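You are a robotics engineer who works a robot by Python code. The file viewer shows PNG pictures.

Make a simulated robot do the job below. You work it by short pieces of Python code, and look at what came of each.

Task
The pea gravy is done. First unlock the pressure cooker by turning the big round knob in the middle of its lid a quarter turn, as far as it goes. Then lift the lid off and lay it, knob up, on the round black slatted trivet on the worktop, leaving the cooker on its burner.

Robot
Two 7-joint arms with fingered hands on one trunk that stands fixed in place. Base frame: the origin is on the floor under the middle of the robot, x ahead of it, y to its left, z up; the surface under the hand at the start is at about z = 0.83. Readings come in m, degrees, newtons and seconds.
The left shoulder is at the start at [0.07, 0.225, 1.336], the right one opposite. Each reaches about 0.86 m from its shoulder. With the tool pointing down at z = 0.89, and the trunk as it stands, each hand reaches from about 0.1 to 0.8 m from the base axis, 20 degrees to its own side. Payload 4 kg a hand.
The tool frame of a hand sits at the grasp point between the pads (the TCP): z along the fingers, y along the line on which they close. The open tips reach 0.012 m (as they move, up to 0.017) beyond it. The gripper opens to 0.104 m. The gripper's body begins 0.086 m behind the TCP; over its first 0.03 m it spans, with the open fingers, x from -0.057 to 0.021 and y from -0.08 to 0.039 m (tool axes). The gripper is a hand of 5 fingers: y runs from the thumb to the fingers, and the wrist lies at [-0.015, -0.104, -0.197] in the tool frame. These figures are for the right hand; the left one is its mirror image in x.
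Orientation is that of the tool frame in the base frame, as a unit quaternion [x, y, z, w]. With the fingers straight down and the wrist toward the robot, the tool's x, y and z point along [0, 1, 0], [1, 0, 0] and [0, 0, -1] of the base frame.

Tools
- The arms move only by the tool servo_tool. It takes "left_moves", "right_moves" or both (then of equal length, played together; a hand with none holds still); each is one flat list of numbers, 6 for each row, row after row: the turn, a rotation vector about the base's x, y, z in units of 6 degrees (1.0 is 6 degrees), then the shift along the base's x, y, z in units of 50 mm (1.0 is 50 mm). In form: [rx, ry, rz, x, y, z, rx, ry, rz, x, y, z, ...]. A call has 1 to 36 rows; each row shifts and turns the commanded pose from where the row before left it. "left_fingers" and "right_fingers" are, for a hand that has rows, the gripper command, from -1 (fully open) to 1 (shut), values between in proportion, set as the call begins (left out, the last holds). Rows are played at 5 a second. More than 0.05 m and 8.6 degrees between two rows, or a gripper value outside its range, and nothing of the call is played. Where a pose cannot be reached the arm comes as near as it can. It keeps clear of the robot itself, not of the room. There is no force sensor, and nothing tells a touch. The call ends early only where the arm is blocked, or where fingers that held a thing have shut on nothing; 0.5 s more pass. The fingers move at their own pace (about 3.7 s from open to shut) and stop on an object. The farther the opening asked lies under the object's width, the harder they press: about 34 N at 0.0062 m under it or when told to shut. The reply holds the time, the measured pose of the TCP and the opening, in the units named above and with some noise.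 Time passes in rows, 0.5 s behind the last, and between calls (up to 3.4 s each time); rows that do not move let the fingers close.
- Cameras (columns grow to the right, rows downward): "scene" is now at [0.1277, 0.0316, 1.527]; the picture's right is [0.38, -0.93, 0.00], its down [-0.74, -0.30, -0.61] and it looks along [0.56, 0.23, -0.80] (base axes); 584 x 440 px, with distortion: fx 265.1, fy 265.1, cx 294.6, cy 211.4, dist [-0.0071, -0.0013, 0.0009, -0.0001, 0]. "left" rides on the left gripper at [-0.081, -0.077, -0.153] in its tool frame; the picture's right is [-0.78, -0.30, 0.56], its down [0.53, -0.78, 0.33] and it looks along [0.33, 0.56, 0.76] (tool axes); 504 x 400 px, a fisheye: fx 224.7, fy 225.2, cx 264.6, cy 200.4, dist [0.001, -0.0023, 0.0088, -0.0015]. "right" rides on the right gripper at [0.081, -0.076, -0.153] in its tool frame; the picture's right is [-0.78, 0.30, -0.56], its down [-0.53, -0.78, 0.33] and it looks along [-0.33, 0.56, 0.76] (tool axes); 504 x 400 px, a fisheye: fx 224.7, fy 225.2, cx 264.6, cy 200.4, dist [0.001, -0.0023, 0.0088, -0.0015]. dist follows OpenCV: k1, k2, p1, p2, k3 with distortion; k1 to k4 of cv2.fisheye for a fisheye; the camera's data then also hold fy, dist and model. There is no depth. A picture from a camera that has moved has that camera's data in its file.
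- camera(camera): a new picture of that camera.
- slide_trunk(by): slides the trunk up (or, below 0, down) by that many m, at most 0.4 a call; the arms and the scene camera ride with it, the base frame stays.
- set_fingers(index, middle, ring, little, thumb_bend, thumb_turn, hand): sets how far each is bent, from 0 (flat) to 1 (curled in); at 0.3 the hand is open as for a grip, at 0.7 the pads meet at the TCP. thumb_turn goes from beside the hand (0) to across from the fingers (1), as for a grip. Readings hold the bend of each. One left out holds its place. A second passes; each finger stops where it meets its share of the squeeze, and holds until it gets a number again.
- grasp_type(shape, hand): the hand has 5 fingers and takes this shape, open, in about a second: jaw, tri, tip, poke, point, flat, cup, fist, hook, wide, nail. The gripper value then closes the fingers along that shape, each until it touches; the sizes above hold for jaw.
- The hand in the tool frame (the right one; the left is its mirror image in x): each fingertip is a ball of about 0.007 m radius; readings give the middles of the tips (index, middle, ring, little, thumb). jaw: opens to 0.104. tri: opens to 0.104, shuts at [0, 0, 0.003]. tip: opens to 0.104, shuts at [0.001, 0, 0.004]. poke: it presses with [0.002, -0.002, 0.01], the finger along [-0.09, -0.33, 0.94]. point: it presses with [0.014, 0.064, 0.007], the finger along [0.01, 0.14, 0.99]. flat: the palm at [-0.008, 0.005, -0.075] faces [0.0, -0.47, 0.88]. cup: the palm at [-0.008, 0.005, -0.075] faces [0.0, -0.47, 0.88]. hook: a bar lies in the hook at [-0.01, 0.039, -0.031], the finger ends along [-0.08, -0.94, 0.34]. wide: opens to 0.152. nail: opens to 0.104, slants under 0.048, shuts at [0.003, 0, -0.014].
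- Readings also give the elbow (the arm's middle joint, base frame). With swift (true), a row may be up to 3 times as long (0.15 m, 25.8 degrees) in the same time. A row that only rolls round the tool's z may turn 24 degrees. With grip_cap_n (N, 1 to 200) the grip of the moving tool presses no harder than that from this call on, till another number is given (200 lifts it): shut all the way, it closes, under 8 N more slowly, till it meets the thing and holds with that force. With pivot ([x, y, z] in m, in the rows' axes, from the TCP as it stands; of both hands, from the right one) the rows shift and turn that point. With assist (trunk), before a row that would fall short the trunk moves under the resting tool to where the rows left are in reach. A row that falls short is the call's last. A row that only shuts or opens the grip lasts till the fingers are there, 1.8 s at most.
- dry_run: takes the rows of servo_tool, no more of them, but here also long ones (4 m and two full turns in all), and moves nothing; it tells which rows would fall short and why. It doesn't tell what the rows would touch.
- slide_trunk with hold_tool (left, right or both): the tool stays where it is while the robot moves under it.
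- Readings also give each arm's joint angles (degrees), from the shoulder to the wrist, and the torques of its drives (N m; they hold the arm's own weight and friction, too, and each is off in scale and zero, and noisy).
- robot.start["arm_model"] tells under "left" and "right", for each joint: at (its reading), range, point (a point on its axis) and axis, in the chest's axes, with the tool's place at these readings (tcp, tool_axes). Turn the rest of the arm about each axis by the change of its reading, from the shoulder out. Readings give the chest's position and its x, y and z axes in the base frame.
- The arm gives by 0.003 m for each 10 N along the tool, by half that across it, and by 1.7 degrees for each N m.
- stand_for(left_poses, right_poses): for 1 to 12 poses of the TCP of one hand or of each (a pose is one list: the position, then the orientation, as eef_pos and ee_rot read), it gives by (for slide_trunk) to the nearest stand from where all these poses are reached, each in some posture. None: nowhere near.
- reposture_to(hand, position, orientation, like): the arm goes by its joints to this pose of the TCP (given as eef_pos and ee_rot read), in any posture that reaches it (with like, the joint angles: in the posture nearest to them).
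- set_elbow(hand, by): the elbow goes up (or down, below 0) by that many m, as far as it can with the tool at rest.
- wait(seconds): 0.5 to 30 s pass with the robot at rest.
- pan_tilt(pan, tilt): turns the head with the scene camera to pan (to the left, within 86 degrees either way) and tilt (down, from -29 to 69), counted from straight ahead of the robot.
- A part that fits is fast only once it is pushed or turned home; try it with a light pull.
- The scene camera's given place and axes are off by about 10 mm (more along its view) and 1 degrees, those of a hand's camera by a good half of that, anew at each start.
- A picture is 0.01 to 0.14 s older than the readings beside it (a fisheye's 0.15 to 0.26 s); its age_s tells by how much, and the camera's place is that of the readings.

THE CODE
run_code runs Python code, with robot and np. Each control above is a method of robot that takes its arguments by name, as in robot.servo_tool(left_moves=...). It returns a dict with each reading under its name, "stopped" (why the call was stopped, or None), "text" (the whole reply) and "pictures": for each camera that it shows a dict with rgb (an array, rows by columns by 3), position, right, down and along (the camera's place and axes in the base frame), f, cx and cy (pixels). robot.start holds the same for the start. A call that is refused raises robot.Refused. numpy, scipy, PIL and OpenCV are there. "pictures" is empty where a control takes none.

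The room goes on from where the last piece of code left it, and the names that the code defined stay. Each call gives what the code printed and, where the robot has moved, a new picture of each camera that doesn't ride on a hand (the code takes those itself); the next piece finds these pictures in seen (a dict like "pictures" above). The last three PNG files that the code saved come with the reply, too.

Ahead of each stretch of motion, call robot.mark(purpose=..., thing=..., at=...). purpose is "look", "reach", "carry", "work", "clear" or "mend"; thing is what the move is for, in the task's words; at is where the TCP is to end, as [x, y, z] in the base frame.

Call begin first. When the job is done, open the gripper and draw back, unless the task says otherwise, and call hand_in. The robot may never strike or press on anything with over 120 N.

Request:
begin()

```text
The code runs in /workdir/runs/start0.
t: 0.0
left_eef_pos: [0.4256, 0.3193, 1.4549]
left_ee_rot: [0.707, 0.707, -0.001, 0.0]
left_gripper_width: 0.1035
left_shape: jaw
left_bend: [0.3, 0.3, 0.3, 0.3, 0.3, 0.97]
left_fingertips: [[-0.0054, 0.0575, 0.0024], [0.0107, 0.0593, 0.0041], [0.0287, 0.0598, 0.0004], [0.043, 0.0572, -0.0184], [-0.0003, -0.059, 0.0023]]
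left_joint angles: [0.8, 123.9, 37.9, 105.7, 115.1, -80.0, 34.3]
left_joint torques: [5.97, 10.17, 5.84, -4.7, -0.5, 0.76, 0.19]
left_elbow: [0.0819, 0.4922, 1.5282]
right_eef_pos: [0.6141, -0.078, 1.4138]
right_ee_rot: [0.707, 0.707, 0.0, 0.0]
right_gripper_width: 0.1038
right_shape: jaw
right_bend: [0.3, 0.3, 0.3, 0.3, 0.3, 0.97]
right_fingertips: [[0.0068, 0.0578, 0.0026], [-0.0105, 0.0591, 0.0038], [-0.0283, 0.0592, 0.0002], [-0.0428, 0.0571, -0.0192], [-0.0001, -0.0584, 0.0023]]
right_joint angles: [134.6, 19.3, -110.9, 74.3, -77.8, 74.5, -128.1]
right_joint torques: [16.37, 0.8, 3.75, -3.66, -0.58, -0.53, -0.15]
right_elbow: [0.301, -0.3173, 1.5523]
trunk travel left (down, up): [-0.831, 0.109]
chest position: [-0.0007, 0.0001, 1.3361]
chest axes: [[1.0, -0.0002, -0.0002], [0.0002, 1.0, -0.0001], [0.0002, 0.0001, 1.0]]
head pan, tilt: [22.0, 52.7]
at 0 s; pictures: scene
```

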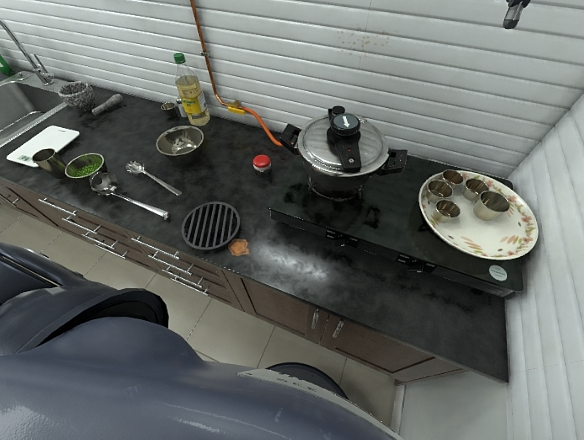

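```python
from PIL import Image
import cv2, json
print(robot.start.keys())
print(robot.start['arm_model'])
def save(p,name,scale=2,crop=None):
    im=Image.fromarray(np.asarray(p['rgb']).astype(np.uint8))
    if crop: im=im.crop(crop)
    im=im.resize((int(im.width*scale),int(im.height*scale)),Image.LANCZOS); im.save(name)
r=robot.camera(camera='scene'); S0=r['pictures']['scene']
print({k:v for k,v in S0.items() if k!='rgb'})
save(S0,'s0.png',6,(260,90,420,220))
L0=robot.camera(camera='left')['pictures']['left']; R0=robot.camera(camera='right')['pictures']['right']
print({k:v for k,v in L0.items() if k!='rgb'});print({k:v for k,v in R0.items() if k!='rgb'})
save(L0,'l0.png');save(R0,'r0.png')
```

```text
dict_keys(['stopped', 'text', 't', 'left_eef_pos', 'left_ee_rot', 'left_gripper_width', 'left_shape', 'left_bend', 'left_fingertips', 'left_joint angles', 'left_joint torques', 'left_elbow', 'right_eef_pos', 'right_ee_rot', 'right_gripper_width', 'right_shape', 'right_bend', 'right_fingertips', 'right_joint angles', 'right_joint torques', 'right_elbow', 'trunk travel left (down, up)', 'chest position', 'chest axes', 'head pan, tilt', 'pictures', 'arm_model'])
{'left': {'at': [0.82, 123.87, 37.92, 105.74, 115.13, -79.97, 34.33], 'range': [[-66.0, 170.0], [-23.0, 147.0], [-147.0, 147.0], [2.0, 144.0], [-164.0, 164.0], [-115.0, 115.0], [-172.0, 172.0]], 'point': [[0.0698, 0.1548, 0.0001], [0.0698, 0.2248, 0.0001], [0.069, 0.307, 0.0553], [0.0827, 0.492, 0.1945], [0.1616, 0.451, 0.2428], [0.3206, 0.3341, 0.3168], [0.3538, 0.3341, 0.2729]], 'axis': [[0.0, -1.0, -0.0001], [0.9999, 0.0, 0.0145], [0.0081, -0.8302, -0.5574], [0.624, 0.4397, -0.646], [-0.7543, 0.5549, -0.3509], [-0.4498, -0.8261, -0.3395], [-0.6023, -0.0001, 0.7983]], 'slides': [False, False, False, False, False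, False, False], 'tcp': [0.4252, 0.3191, 0.1196], 'tool_axes': [[-0.0005, 1.0, -0.0002], [1.0, 0.0005, 0.0006], [0.0006, -0.0002, -1.0]]}, 'right': {'at': [134.56, 19.35, -110.88, 74.26, -77.76, 74.51, -128.06], 'range': [[-66.0, 170.0], [-23.0, 147.0], [-147.0, 147.0], [2.0, 144.0], [-164.0, 164.0], [-115.0, 115.0], [-172.0, 172.0]], 'point': [[0.0698, -0.1552, 0.0001], [0.0698, -0.2252, 0.0001], [0.1363, -0.258, 0.0656], [0.301, -0.3169, 0.2178], [0.3744, -0.2528, 0.2451], [0.5083, -0.0929, 0.2756], [0.5414, -0.0929, 0.2316]], 'axis': [[0.0, -1.0, -0.0001], [0.7018, 0.0001, -0.7123], [0.6721, -0.3314, 0.6622], [-0.5716, 0.3362, 0.7485], [0.6353, 0.7586, 0.1444], [-0.6286, 0.6167, -0.4739], [0.6019, -0.0001, -0.7985]], 'slides': [False, False, False, False, False, False, False], 'tcp': [0.6128, -0.0779, 0.0783], 'tool_axes': [[0.0003, 1.0, 0.0001], [1.0, -0.0003, 0.0001], [0.0001, 0.0001, -1.0]]}}
{'position': array([0.1277, 0.0316, 1.527 ]), 'right': array([ 0.375, -0.927,  0.   ]), 'down': array([-0.7375, -0.2984, -0.6058]), 'along': array([ 0.5616,  0.2272, -0.7956]), 'f': 265.1, 'cx': 294.6, 'cy': 211.4, 'fy': 265.1, 'dist': array([-0.0071, -0.0013,  0.0009, -0.0001,  0.    ]), 'model': 'radial', 'age_s': 0.055}
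{'position': array([0.3499, 0.2387, 1.6078]), 'right': array([-0.296 , -0.7756, -0.5575]), 'down': array([-0.7764,  0.5354, -0.3324]), 'along': array([ 0.5563,  0.3345, -0.7607]), 'f': 224.7, 'cx': 264.6, 'cy': 200.4, 'fy': 225.2, 'dist': array([ 0.001 , -0.0023,  0.0088, -0.0015]), 'model': 'fisheye', 'age_s': 0.217}
{'position': array([0.5368, 0.0028, 1.568 ]), 'right': array([ 0.2963, -0.7759,  0.557 ]), 'down': array([-0.7773, -0.5348, -0.3315]), 'along': array([ 0.5551, -0.3347, -0.7615]), 'f': 224.7, 'cx': 264.6, 'cy': 200.4, 'fy': 225.2, 'dist': array([ 0.001 , -0.0023,  0.0088, -0.0015]), 'model': 'fisheye', 'age_s': 0.187}
at 0 s; pictures: s0.png, l0.png, r0.png
```

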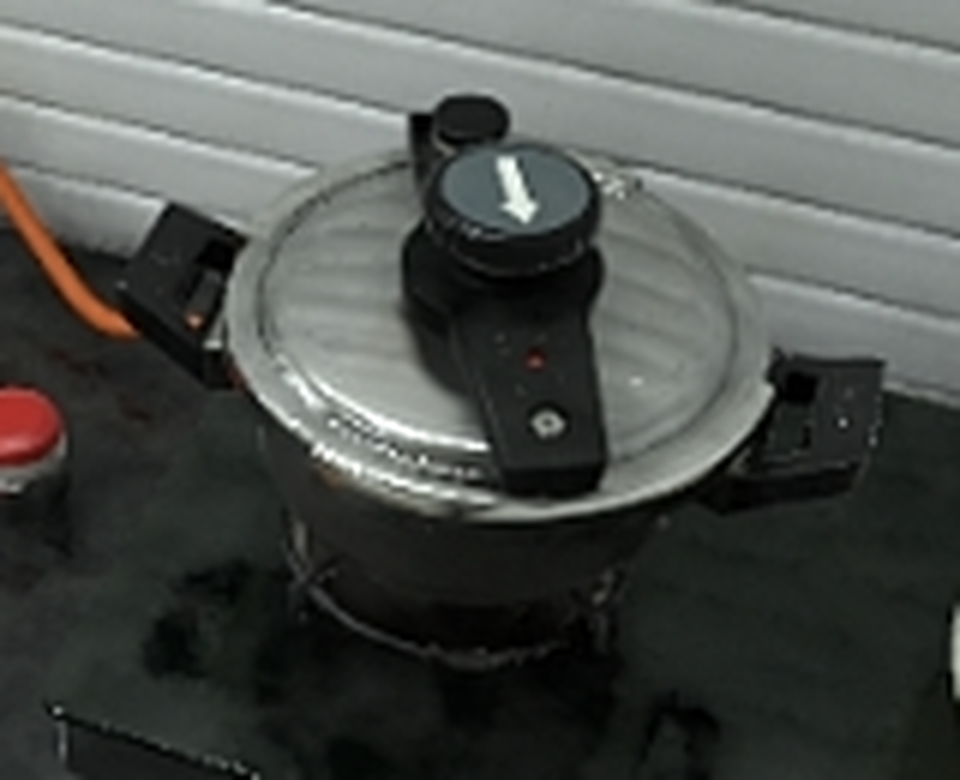

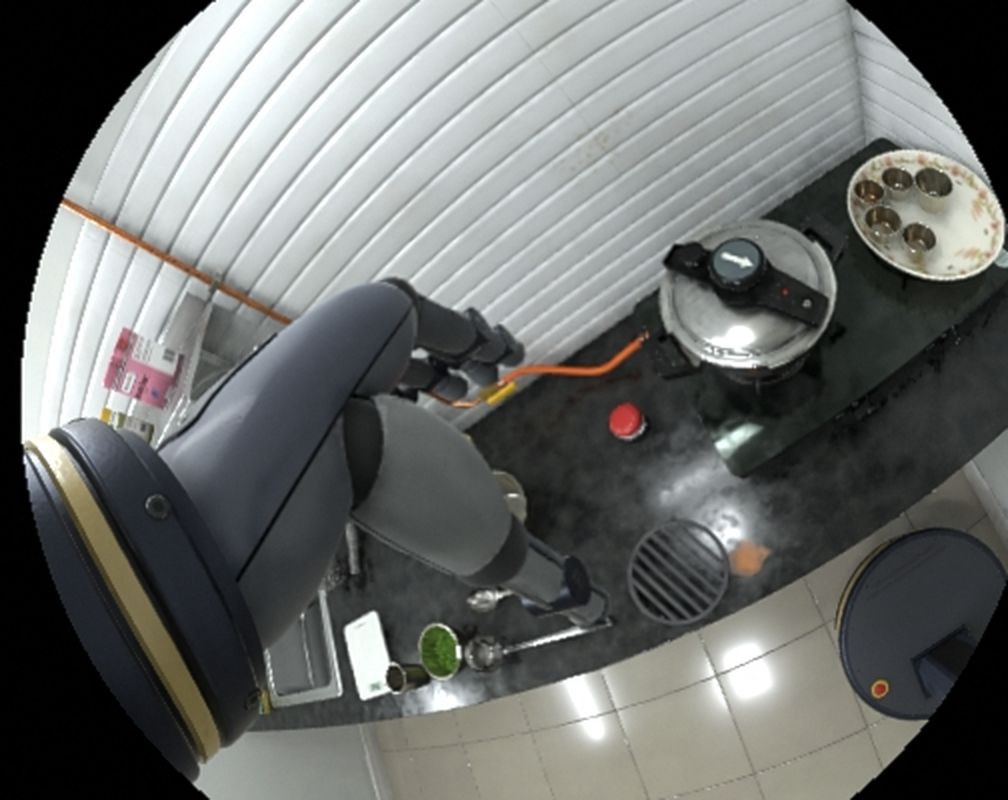

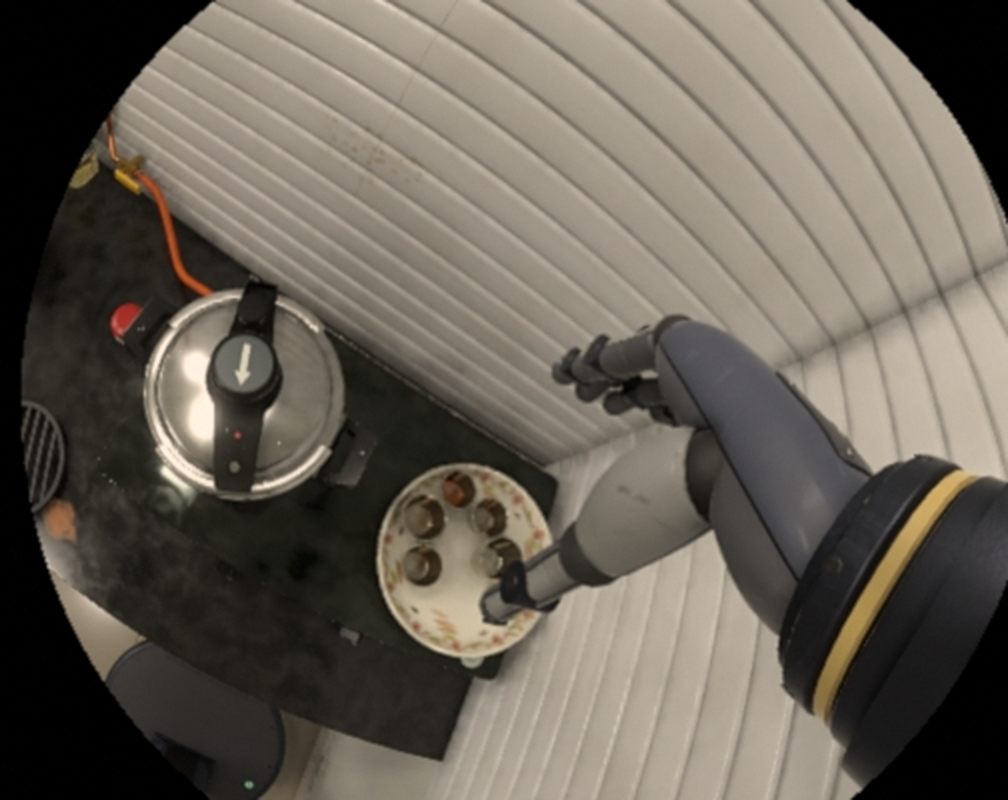

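```python
def avg(cam,n=6):
    ps=[robot.camera(camera=cam)['pictures'][cam] for _ in range(n)]
    p=dict(ps[-1]); p['rgb']=np.mean([q['rgb'].astype(float) for q in ps],0)
    for k in ['position','right','down','along']: p[k]=np.mean([q[k] for q in ps],0)
    return p
S0=avg('scene');L0=avg('left');R0=avg('right')
def save(p,name,scale=2,crop=None,gamma=1.0,pts=None):
    a=(np.clip(np.asarray(p['rgb'])/255.,0,1)**gamma*255).astype(np.uint8)
    im=Image.fromarray(a)
    if crop is None: crop=(0,0,im.width,im.height)
    im=im.crop(crop)
    im=im.resize((int(im.width*scale),int(im.height*scale)),Image.BICUBIC)
    a=np.array(im)
    if pts is not None:
        cols=[(255,0,0),(0,255,0),(0,200,255),(255,255,0),(255,0,255)]
        for i,P in enumerate(pts):
            for u,v in proj(p,P):
                cv2.circle(a,(int(round((u+.5-crop[0])*scale)),int(round((v+.5-crop[1])*scale))),1,cols[i%5],-1)
    Image.fromarray(a).save(name)
def Kof(p): return np.array([[p['f'],0,p['cx']],[0,p['fy'],p['cy']],[0,0,1.]])
def Rof(p): return np.array([p['right'],p['down'],p['along']])
def ray(p,u,v):
    x=np.array([[[u,v]]],float)
    if p['model']=='fisheye': n=cv2.fisheye.undistortPoints(x,Kof(p),np.array(p['dist'],float))
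    else: n=cv2.undistortPoints(x,Kof(p),np.array(p['dist'],float))
    d=Rof(p).T@np.array([n[0,0,0],n[0,0,1],1]); return d/np.linalg.norm(d)
def proj(p,P):
    P=np.atleast_2d(P).astype(float); c=(P-p['position'])@Rof(p).T
    if p['model']=='fisheye': o,_=cv2.fisheye.projectPoints(c.reshape(-1,1,3),np.zeros(3),np.zeros(3),Kof(p),np.array(p['dist'],float))
    else: o,_=cv2.projectPoints(c.reshape(-1,1,3),np.zeros(3),np.zeros(3),Kof(p),np.array(p['dist'],float))
    return o.reshape(-1,2)
def onz(p,u,v,z):
    d=ray(p,u,v); return p['position']+d*(z-p['position'][2])/d[2]
def tri(obs):
    A=np.zeros((3,3));b=np.zeros(3)
    for p,u,v in obs:
        d=ray(p,u,v);M=np.eye(3)-np.outer(d,d);A+=M;b+=M@p['position']
    X=np.linalg.solve(A,b)
    return X,[np.round(proj(p,X)[0]-[u,v],1) for p,u,v in obs]
save(S0,'s0.png',8,(280,95,410,205),0.7)
save(L0,'l0.png',8,(320,95,430,205),0.7)
save(R0,'r0.png',8,(62,135,192,260),0.7)
```

```text
at 0 s; pictures: s0.png, l0.png, r0.png
```

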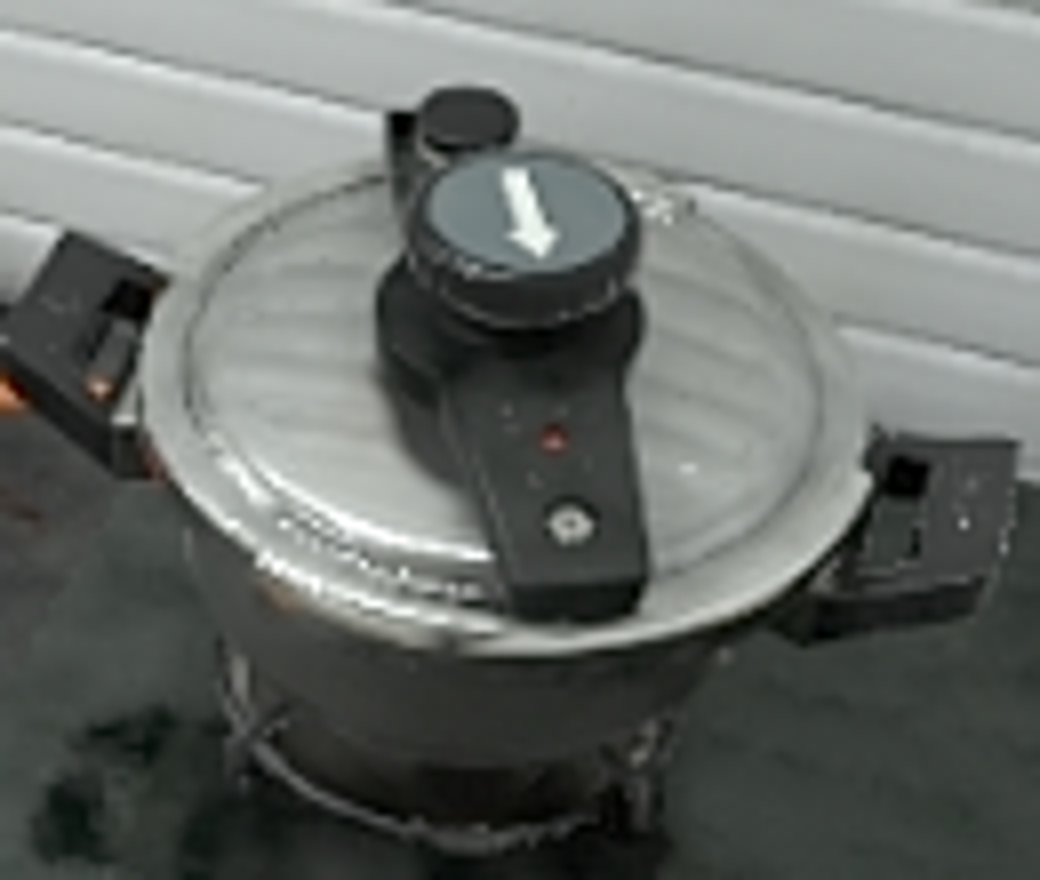

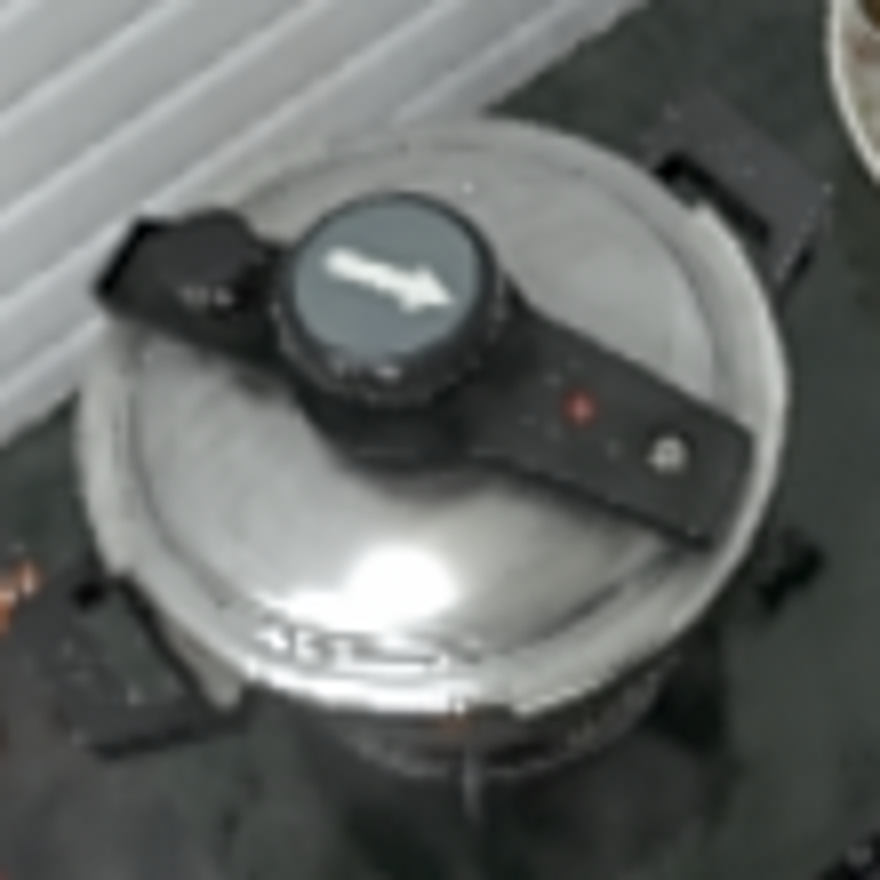

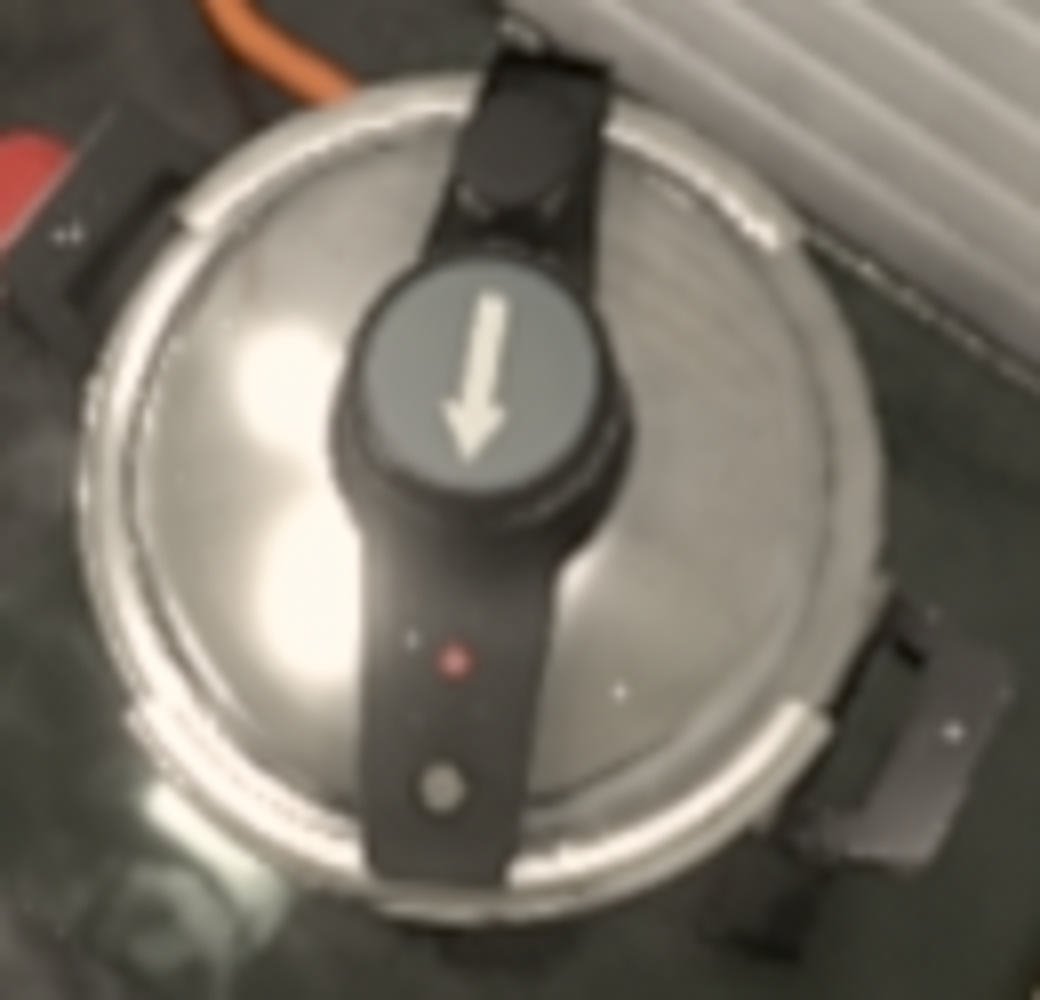

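```python
np.set_printoptions(precision=4,suppress=True)
def px(o,x,y,s=8): return (o[0]+x/s-.5,o[1]+y/s-.5)
oS,oL,oR=(280,95),(320,95),(62,135)
F={'tip':[(545,259),(457,300),(467,467)],'tail':[(513,170),(328,260),(493,293)],'red':[(553,437),(580,408),(455,661)],'valve':[(570,524),(668,455),(441,787)],
'disc':[(526,213),(387,279),(481,377)],'weight':[(469,115),(198,250),(517,148)],'c1':[(513,590),(708,540),(368,878)],'c2':[(645,580),(755,437),(508,885)]}
OBS={}
for k,v in F.items():
    obs=[(S0,*px(oS,*v[0])),(L0,*px(oL,*v[1])),(R0,*px(oR,*v[2]))];OBS[k]=obs
    print(k,*tri(obs), tri(obs[1:])[0])
save(S0,'s0.png',8,(170,140,290,265),0.7)
save(L0,'l0.png',8,(295,195,400,320),0.7)
save(R0,'r0.png',8,(0,145,100,280),0.7)
```

```text
tip [0.6624 0.1056 1.1558] [array([4. , 1.8]), array([-1.5, -0.6]), array([-4.1, -1.2])] [0.6684 0.1002 1.1425]
tail [0.7027 0.1269 1.155 ] [array([3.5, 1.9]), array([-1.3, -0.7]), array([-3.7, -1.4])] [0.7099 0.1225 1.1413]
red [0.6297 0.0885 1.1204] [array([4., 2.]), array([-1.7, -1. ]), array([-4.3, -0.8])] [0.6356 0.0824 1.1032]
valve [0.6024 0.0753 1.1144] [array([4.1, 1.9]), array([-1.8, -1. ]), array([-4.1, -0.5])] [0.6071 0.0689 1.0982]
disc [0.6837 0.1169 1.1546] [array([3.9, 1.9]), array([-1.2, -0.5]), array([-4. , -1.6])] [0.6905 0.1118 1.1408]
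weight [0.7469 0.1527 1.141 ] [array([3. , 2.1]), array([-0.5, -0.8]), array([-3.4, -2.3])] [0.7565 0.1496 1.1244]
c1 [0.5739 0.082  1.1103] [array([4.8, 2.3]), array([-1.8, -1. ]), array([-4.9, -1. ])] [0.5784 0.0747 1.0913]
c2 [0.5911 0.0493 1.1123] [array([4.6, 1.7]), array([-2. , -0.8]), array([-4.4, -0.5])] [0.5956 0.0415 1.0964]
at 0 s; pictures: s0.png, l0.png, r0.png
```

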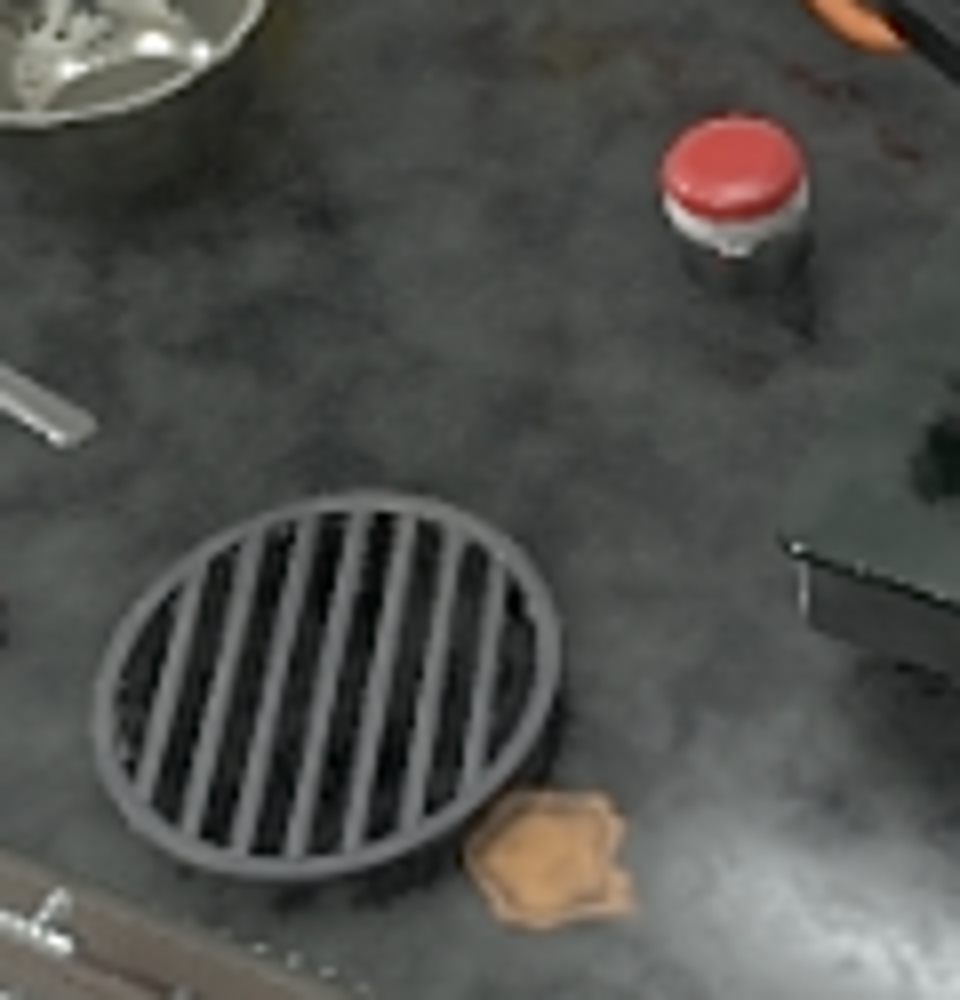

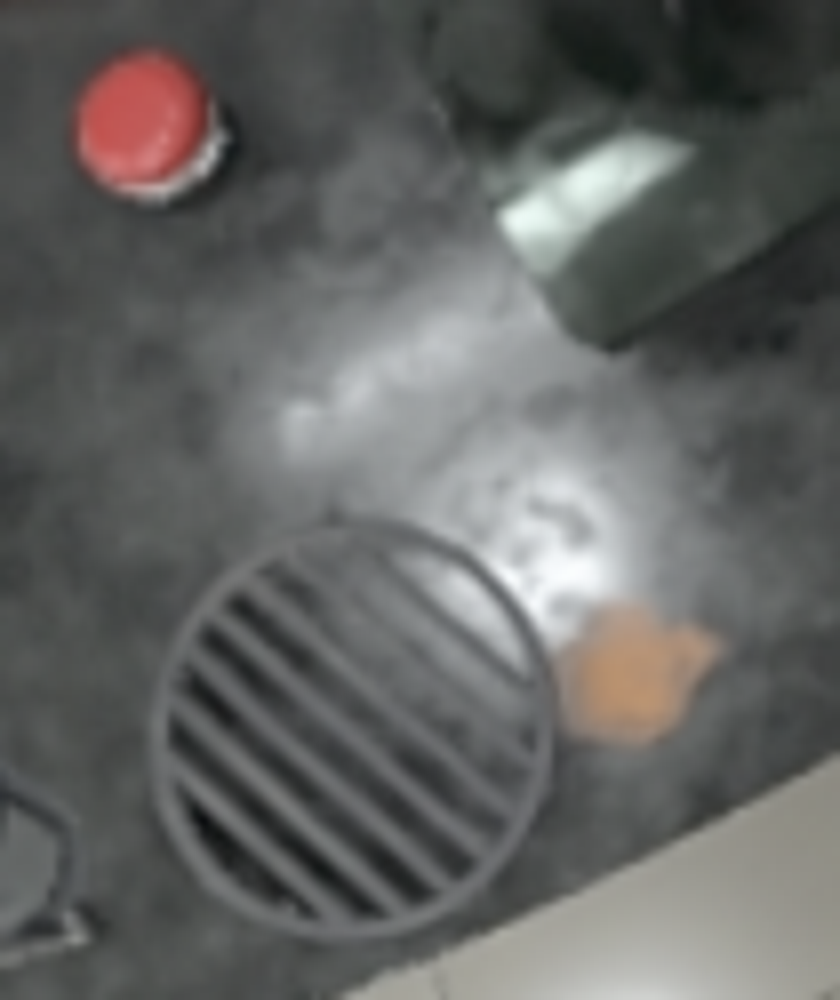

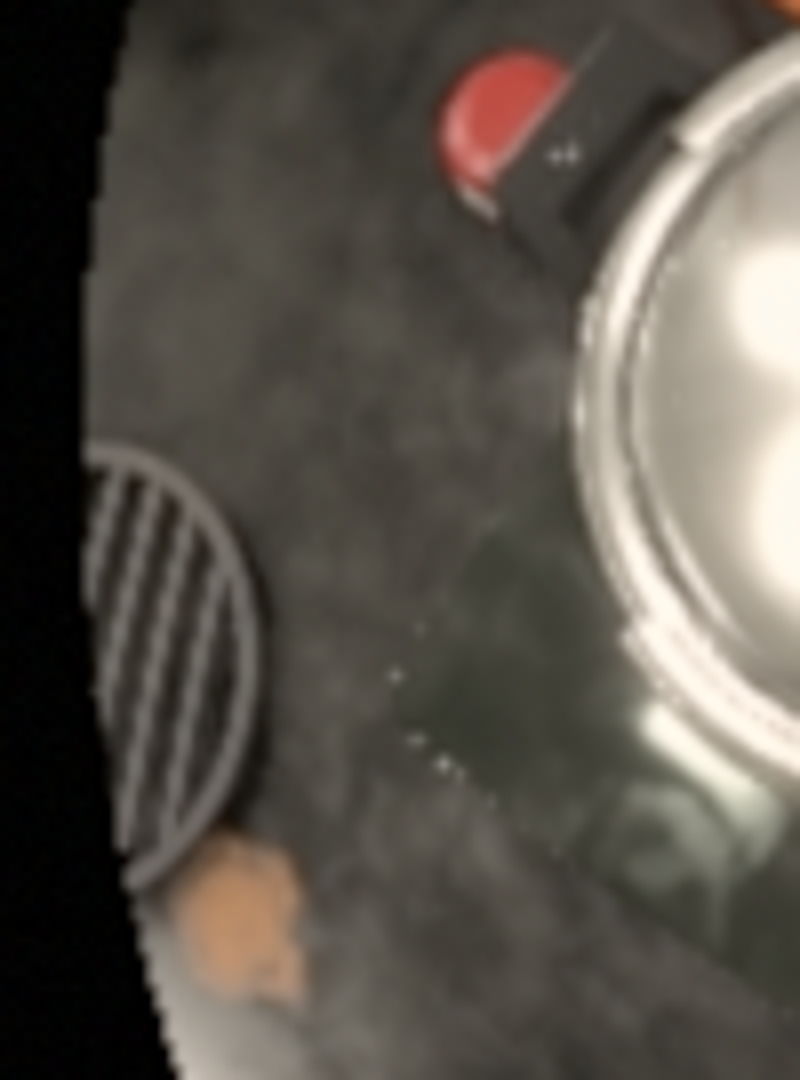

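```python
save(S0,'s0.png',7,(405,155,550,305),0.7)
save(L0,'l0.png',10,(414,60,504,150),0.7)
save(R0,'r0.png',8,(175,220,295,350),0.7)
```

```text
at 0 s; pictures: s0.png, l0.png, r0.png
```

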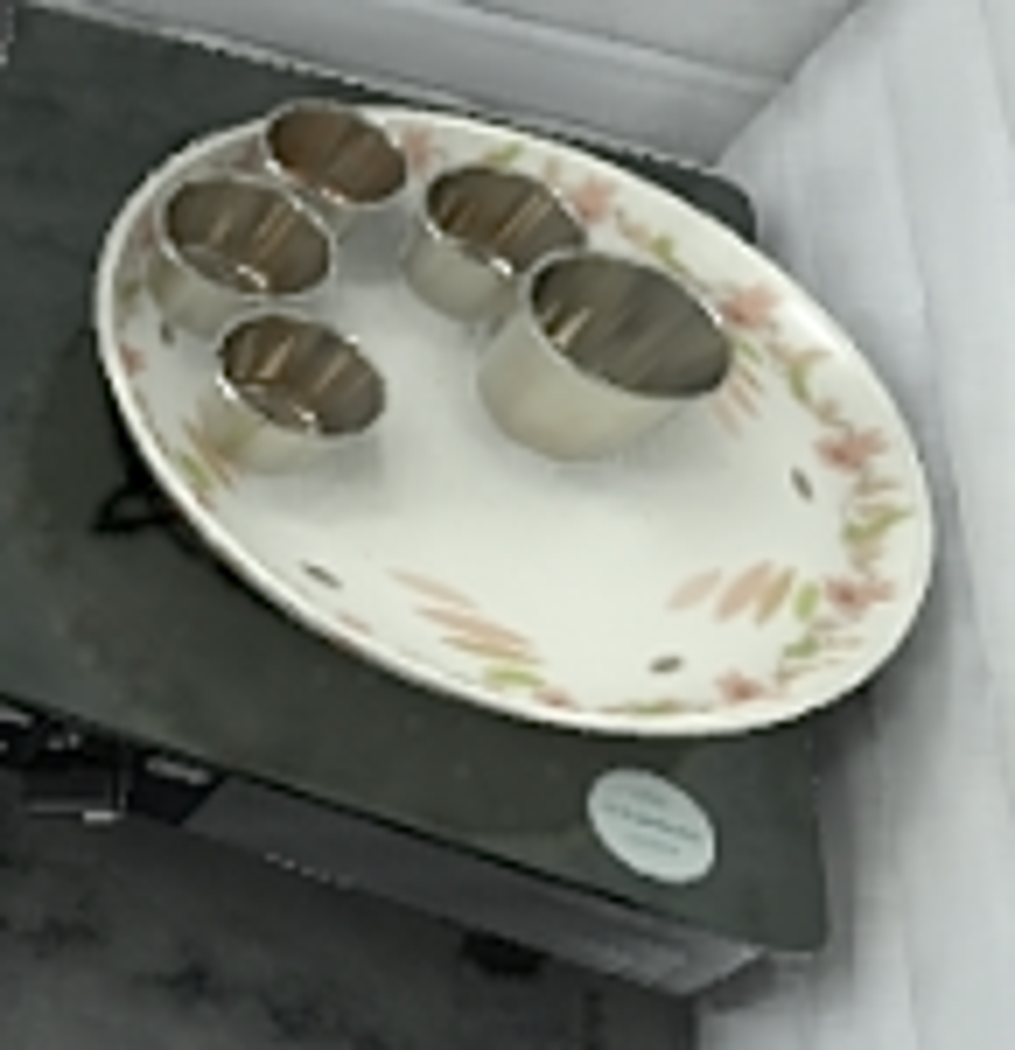

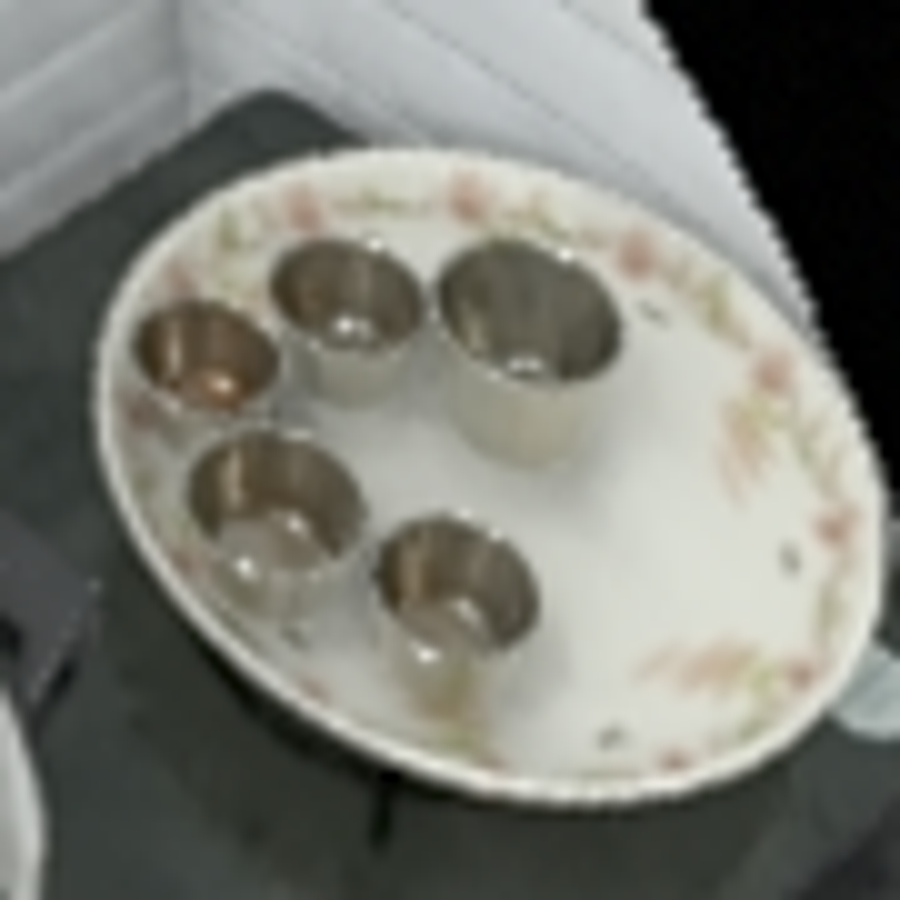

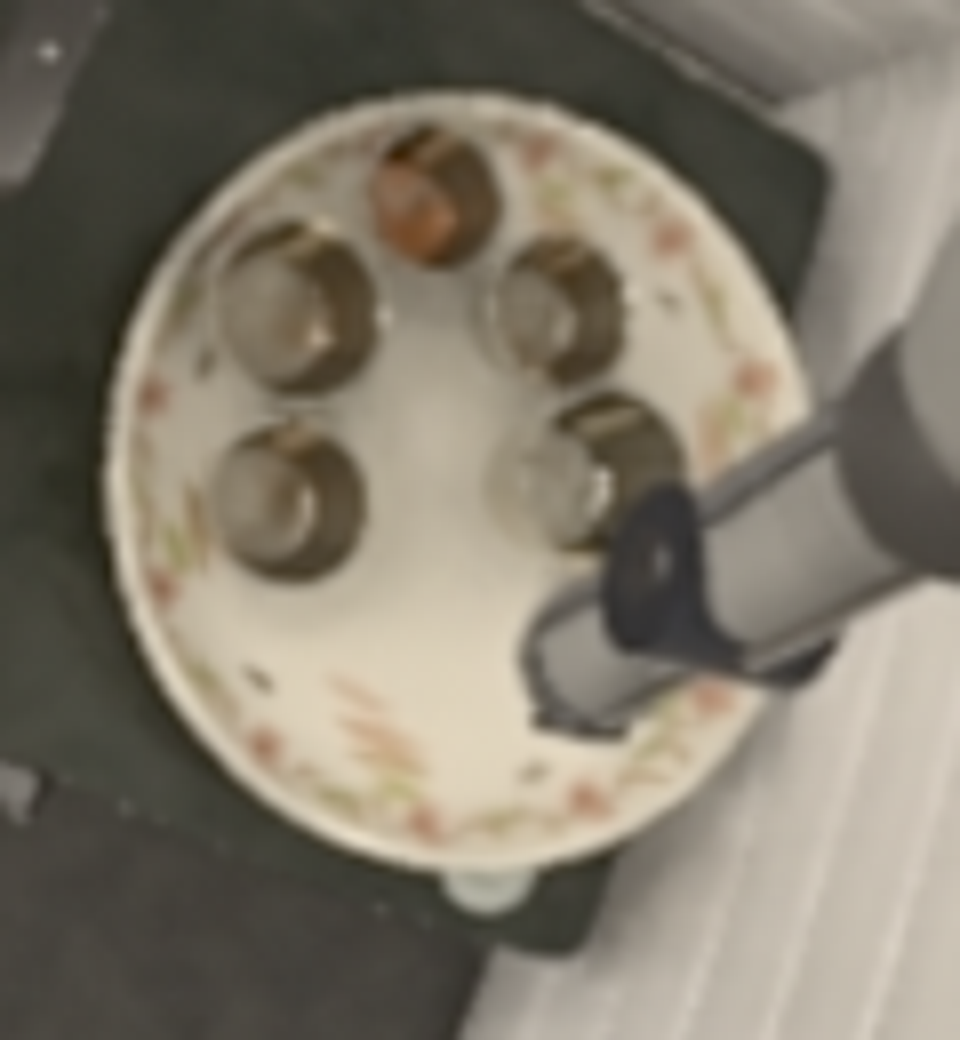

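```python
save(S0,'s0.png',5,(0,80,260,240),0.7)
save(L0,'l0.png',7,(160,170,330,365),0.7)
save(R0,'r0.png',6,(25,40,230,160),0.7)
```

```text
at 0 s; pictures: s0.png, l0.png, r0.png
```

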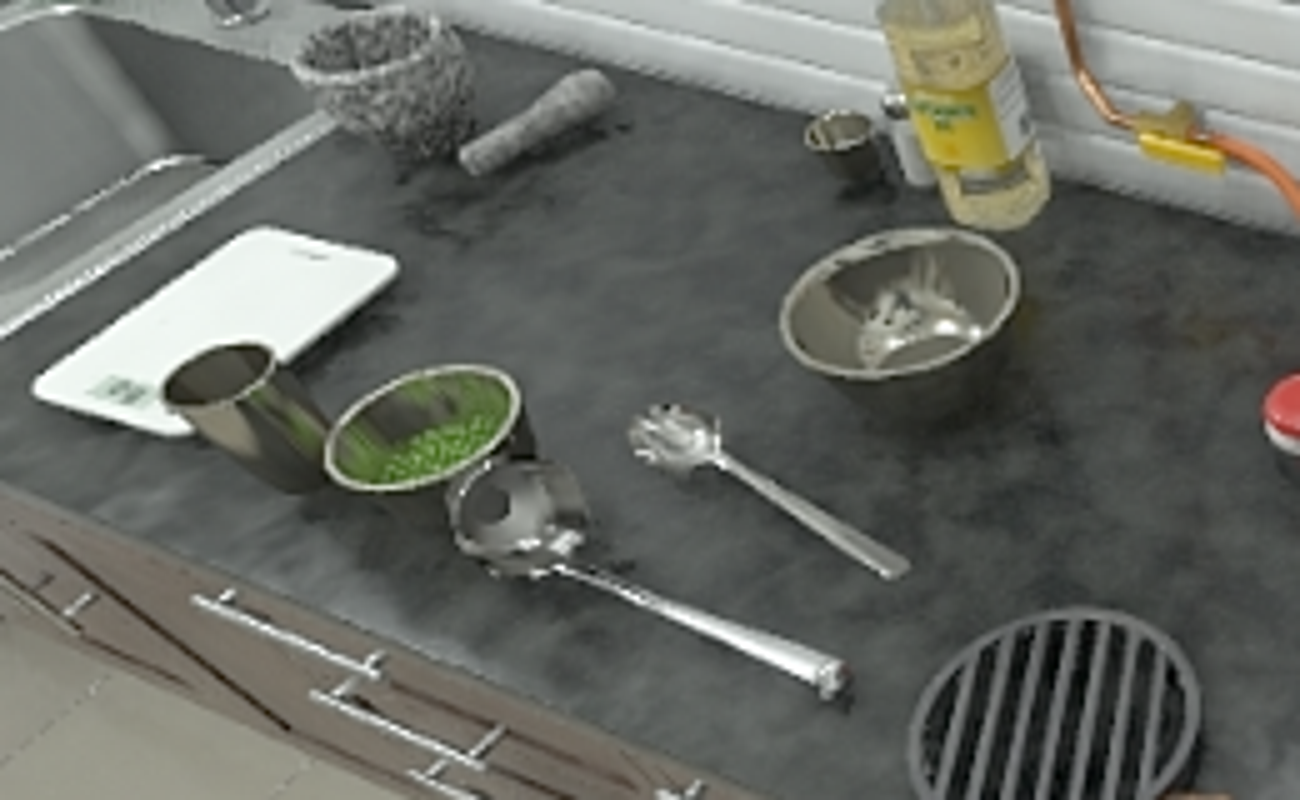

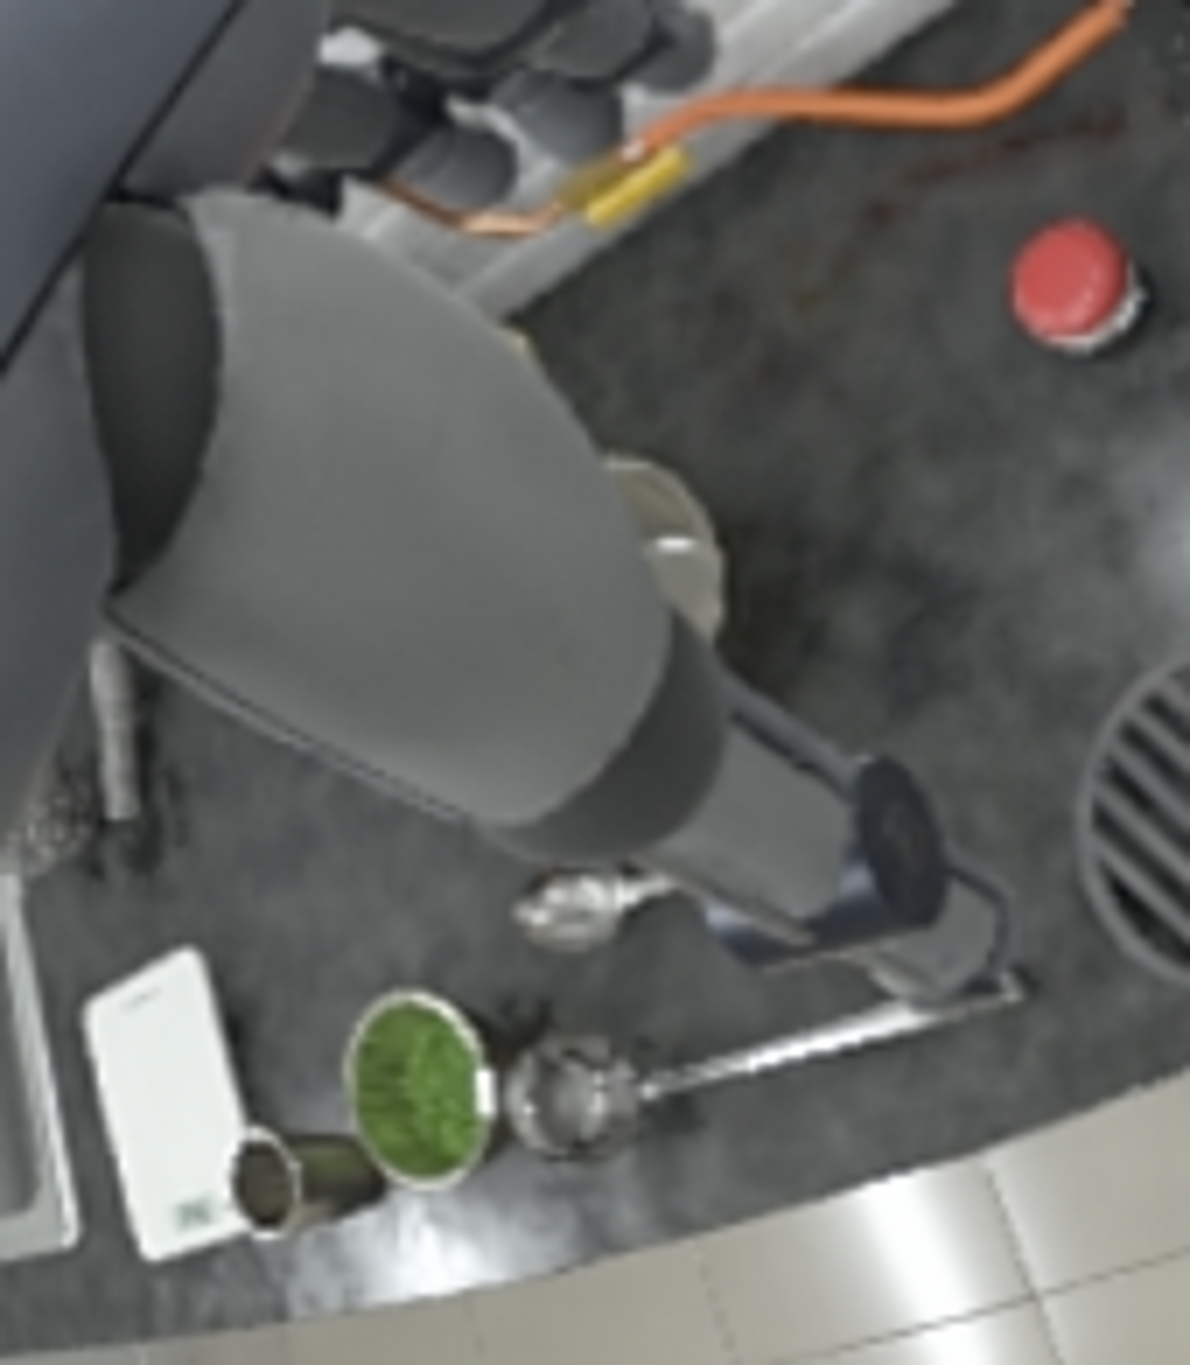

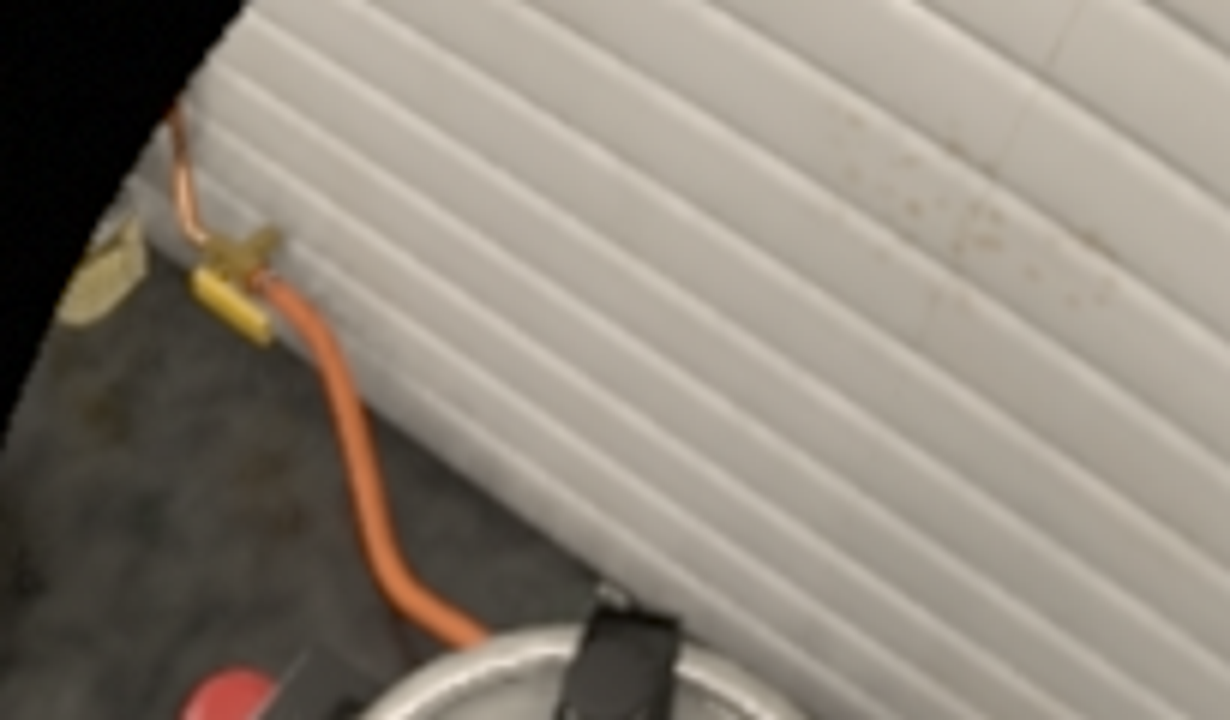

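```python
from scipy.spatial.transform import Rotation as Rot
from scipy.optimize import least_squares
S0['cam']='S';L0['cam']='L';R0['cam']='R'
def add(name,*items):
    OBS.setdefault(name,[])
    for p,o,s,x,y in items: OBS[name].append((p,*px(o,x,y,s)))
a=(S0,(405,155),7);b=(L0,(414,60),10);c=(R0,(175,220),8)
add('d1',(*a,321,575),(*b,610,738),(*c,258,680))
add('d2',(*a,665,664),(*b,790,558),(*c,532,771))
add('d3',(*a,802,484),(*b,654,312))
add('d4',(*a,167,333),(*b,294,635),(*c,206,364))
add('f1',(*a,592,198),(*b,304,211),(*c,671,238))
add('f2',(*a,750,306),(*b,467,200),(*c,755,380))
add('f3',(*a,738,687),(*b,836,526),(*c,586,800))
add('f4',(*a,850,450),(*b,636,256))
a=(S0,(0,80),5);b=(L0,(160,170),7);c=(R0,(25,40),6)
add('yel',(*a,1182,153),(*b,637,188),(*c,232,305))
add('lcd',(*a,122,389),(*b,195,1212))
add('logo',(*a,310,255),(*b,141,998))
add('pea',(*a,424,428),(*b,419,1089))
add('tumb',(*a,218,375),(*b,263,1181))
add('ladle',(*a,560,568),(*b,645,1092))
a=(S0,(170,140),8);b=(L0,(295,195),8);c=(R0,(0,145),8)
add('stain',(*a,548,858),(*b,627,680),(*c,238,915))
add('stain2',(*a,634,912),(*b,724,645),(*c,305,1003))
add('triv',(*a,328,678),(*b,353,728))
add('jar',(*a,733,160),(*b,139,119))
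def corr(p,d):
    q=dict(p);R=Rof(p)
    q['position']=p['position']+R.T@d[:3]
    R2=(R.T@Rot.from_rotvec(d[3:]).as_matrix()).T
    q['right'],q['down'],q['along']=R2
    return q
def BA(extra=None):
    names=[n for n in OBS if len(OBS[n])>1]
    X0=np.array([tri(OBS[n])[0] for n in names])
    ci={'S':0,'L':1,'R':2}
    sig=np.array([[.006,.006,.009]+[np.radians(.65)]*3]+[[.0035,.0035,.005]+[np.radians(.38)]*3]*2)
    def f(x):
        D=x[:18].reshape(3,6);X=x[18:].reshape(-1,3);r=list((D/sig).ravel());cache={}
        for n,P in zip(names,X):
            for p,u,v in OBS[n]:
                if id(p) not in cache: cache[id(p)]=corr(p,D[ci[p['cam']]])
                r+=list((proj(cache[id(p)],P)[0]-[u,v])/.35)
        Pn=dict(zip(names,X))
        r+=[(Pn['stain'][2]-.83)/.004,(Pn['stain2'][2]-Pn['stain'][2])/.001,(Pn['tip'][2]-Pn['tail'][2])/.0005,(Pn['d1'][2]-Pn['d3'][2])/.001,(Pn['d2'][2]-Pn['d4'][2])/.001,(Pn['lcd'][2]-Pn['logo'][2])/.001]
        if extra: r+=extra(D,Pn)
        return np.array(r)
    s=least_squares(f,np.r_[np.zeros(18),X0.ravel()],loss='soft_l1',f_scale=2,x_scale=.01)
    C=np.linalg.inv(s.jac.T@s.jac);sd=np.sqrt(np.diag(C))
    D=s.x[:18].reshape(3,6);P=dict(zip(names,s.x[18:].reshape(-1,3)));SD=dict(zip(names,sd[18:].reshape(-1,3)))
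    print('cost',s.cost,len(s.fun));print(np.c_[D[:,:3]*1000,np.degrees(D[:,3:])])
    return dict(zip('SLR',D)),P,SD
D,P,SD=BA()
for n in P: print(n,P[n],SD[n],[np.round(proj(corr(p,D[p['cam']]),P[n])[0]-[u,v],1).tolist() for p,u,v in OBS[n]])
```

```text
cost 24.146181924493284 162
[[11.6663  7.2847 -8.8601 -0.7809 -0.3574 -0.0566]
 [-0.0939  1.7822 10.1377  0.2074 -0.1688  0.0295]
 [ 0.4598 -2.0582 -4.5555 -0.0454 -0.0998  0.293 ]]
tip [0.6717 0.1059 1.1381] [0.0038 0.0033 0.0036] [[-0.0, -0.0], [-0.2, 0.2], [0.2, 0.1]]
tail [0.713  0.1279 1.138 ] [0.004  0.0034 0.0036] [[-0.1, -0.2], [-0.2, -0.1], [0.1, 0.3]]
red [0.6376 0.0881 1.1017] [0.0039 0.0033 0.0037] [[-0.0, 0.1], [-0.1, -0.1], [-0.1, 0.0]]
valve [0.6092 0.0745 1.0958] [0.0038 0.0033 0.0037] [[-0.1, -0.1], [-0.0, 0.0], [0.1, 0.1]]
disc [0.6935 0.1175 1.1372] [0.0039 0.0033 0.0037] [[0.1, -0.1], [0.0, 0.1], [0.0, -0.1]]
weight [0.759  0.1545 1.123 ] [0.0042 0.0035 0.0038] [[-0.3, 0.1], [0.4, -0.1], [0.0, -0.3]]
c1 [0.5795 0.0813 1.0921] [0.0038 0.0033 0.0037] [[0.6, 0.2], [0.2, 0.0], [-0.5, -0.4]]
c2 [0.5977 0.0474 1.0931] [0.0038 0.0033 0.0037] [[0.3, -0.1], [-0.0, 0.2], [-0.1, -0.1]]
d1 [ 0.5762 -0.2065  0.9705] [0.0043 0.0042 0.0048] [[-0.2, 0.0], [0.2, -0.1], [0.1, -0.0]]
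d2 [ 0.5833 -0.3174  0.9704] [0.0044 0.0048 0.0048] [[-0.0, 0.1], [-0.1, 0.0], [0.1, -0.0]]
d3 [ 0.683  -0.3674  0.9705] [0.005  0.0052 0.0049] [[0.0, 0.0], [-0.1, 0.0]]
d4 [ 0.6694 -0.146   0.9702] [0.0045 0.004  0.0048] [[0.0, -0.2], [0.1, 0.2], [0.1, 0.0]]
f1 [ 0.7969 -0.2947  0.9782] [0.0052 0.005  0.0055] [[-0.3, 0.1], [0.1, -0.3], [0.2, 0.1]]
f2 [ 0.7611 -0.3515  0.9765] [0.0051 0.0052 0.0055] [[-0.1, 0.1], [0.1, -0.2], [0.0, -0.0]]
f3 [ 0.5793 -0.3375  0.976 ] [0.0045 0.0049 0.0052] [[0.5, -0.0], [-0.2, 0.2], [-0.5, -0.1]]
f4 [ 0.7025 -0.3824  0.9744] [0.0055 0.0056 0.0059] [[-0.0, 0.0], [0.0, -0.0]]
yel [0.9063 0.5919 0.9291] [0.0064 0.0063 0.0059] [[-0.1, -0.2], [0.3, 0.3], [0.2, -0.2]]
lcd [0.4407 1.2888 0.8384] [0.0073 0.015  0.0093] [[0.1, 0.1], [-0.2, 0.0]]
logo [0.619  1.2983 0.8383] [0.0081 0.0152 0.0093] [[-0.0, -0.2], [0.2, 0.0]]
pea [0.4753 0.9709 0.8791] [0.0063 0.0102 0.0077] [[0.0, -0.0], [-0.0, 0.0]]
tumb [0.4415 1.1001 0.914 ] [0.0065 0.012  0.0079] [[-0.0, 0.0], [0.0, -0.0]]
ladle [0.4348 0.8405 0.8274] [0.0059 0.0086 0.0075] [[0.2, -0.0], [-0.1, 0.2]]
stain [0.4136 0.3231 0.8314] [0.0047 0.0044 0.0039] [[-0.3, -0.1], [-0.3, -0.6], [-0.0, 0.6]]
stain2 [0.4049 0.2814 0.8317] [0.0046 0.0043 0.004 ] [[-0.0, 0.3], [-0.2, -0.2], [0.0, -0.0]]
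triv [0.4458 0.4347 0.8447] [0.005  0.005  0.0059] [[0.2, -0.1], [-0.1, 0.2]]
jar [0.7265 0.3955 0.8876] [0.0058 0.0049 0.0062] [[-0.1, 0.0], [0.0, -0.1]]
at 0 s; pictures: none, as the robot has not moved
```

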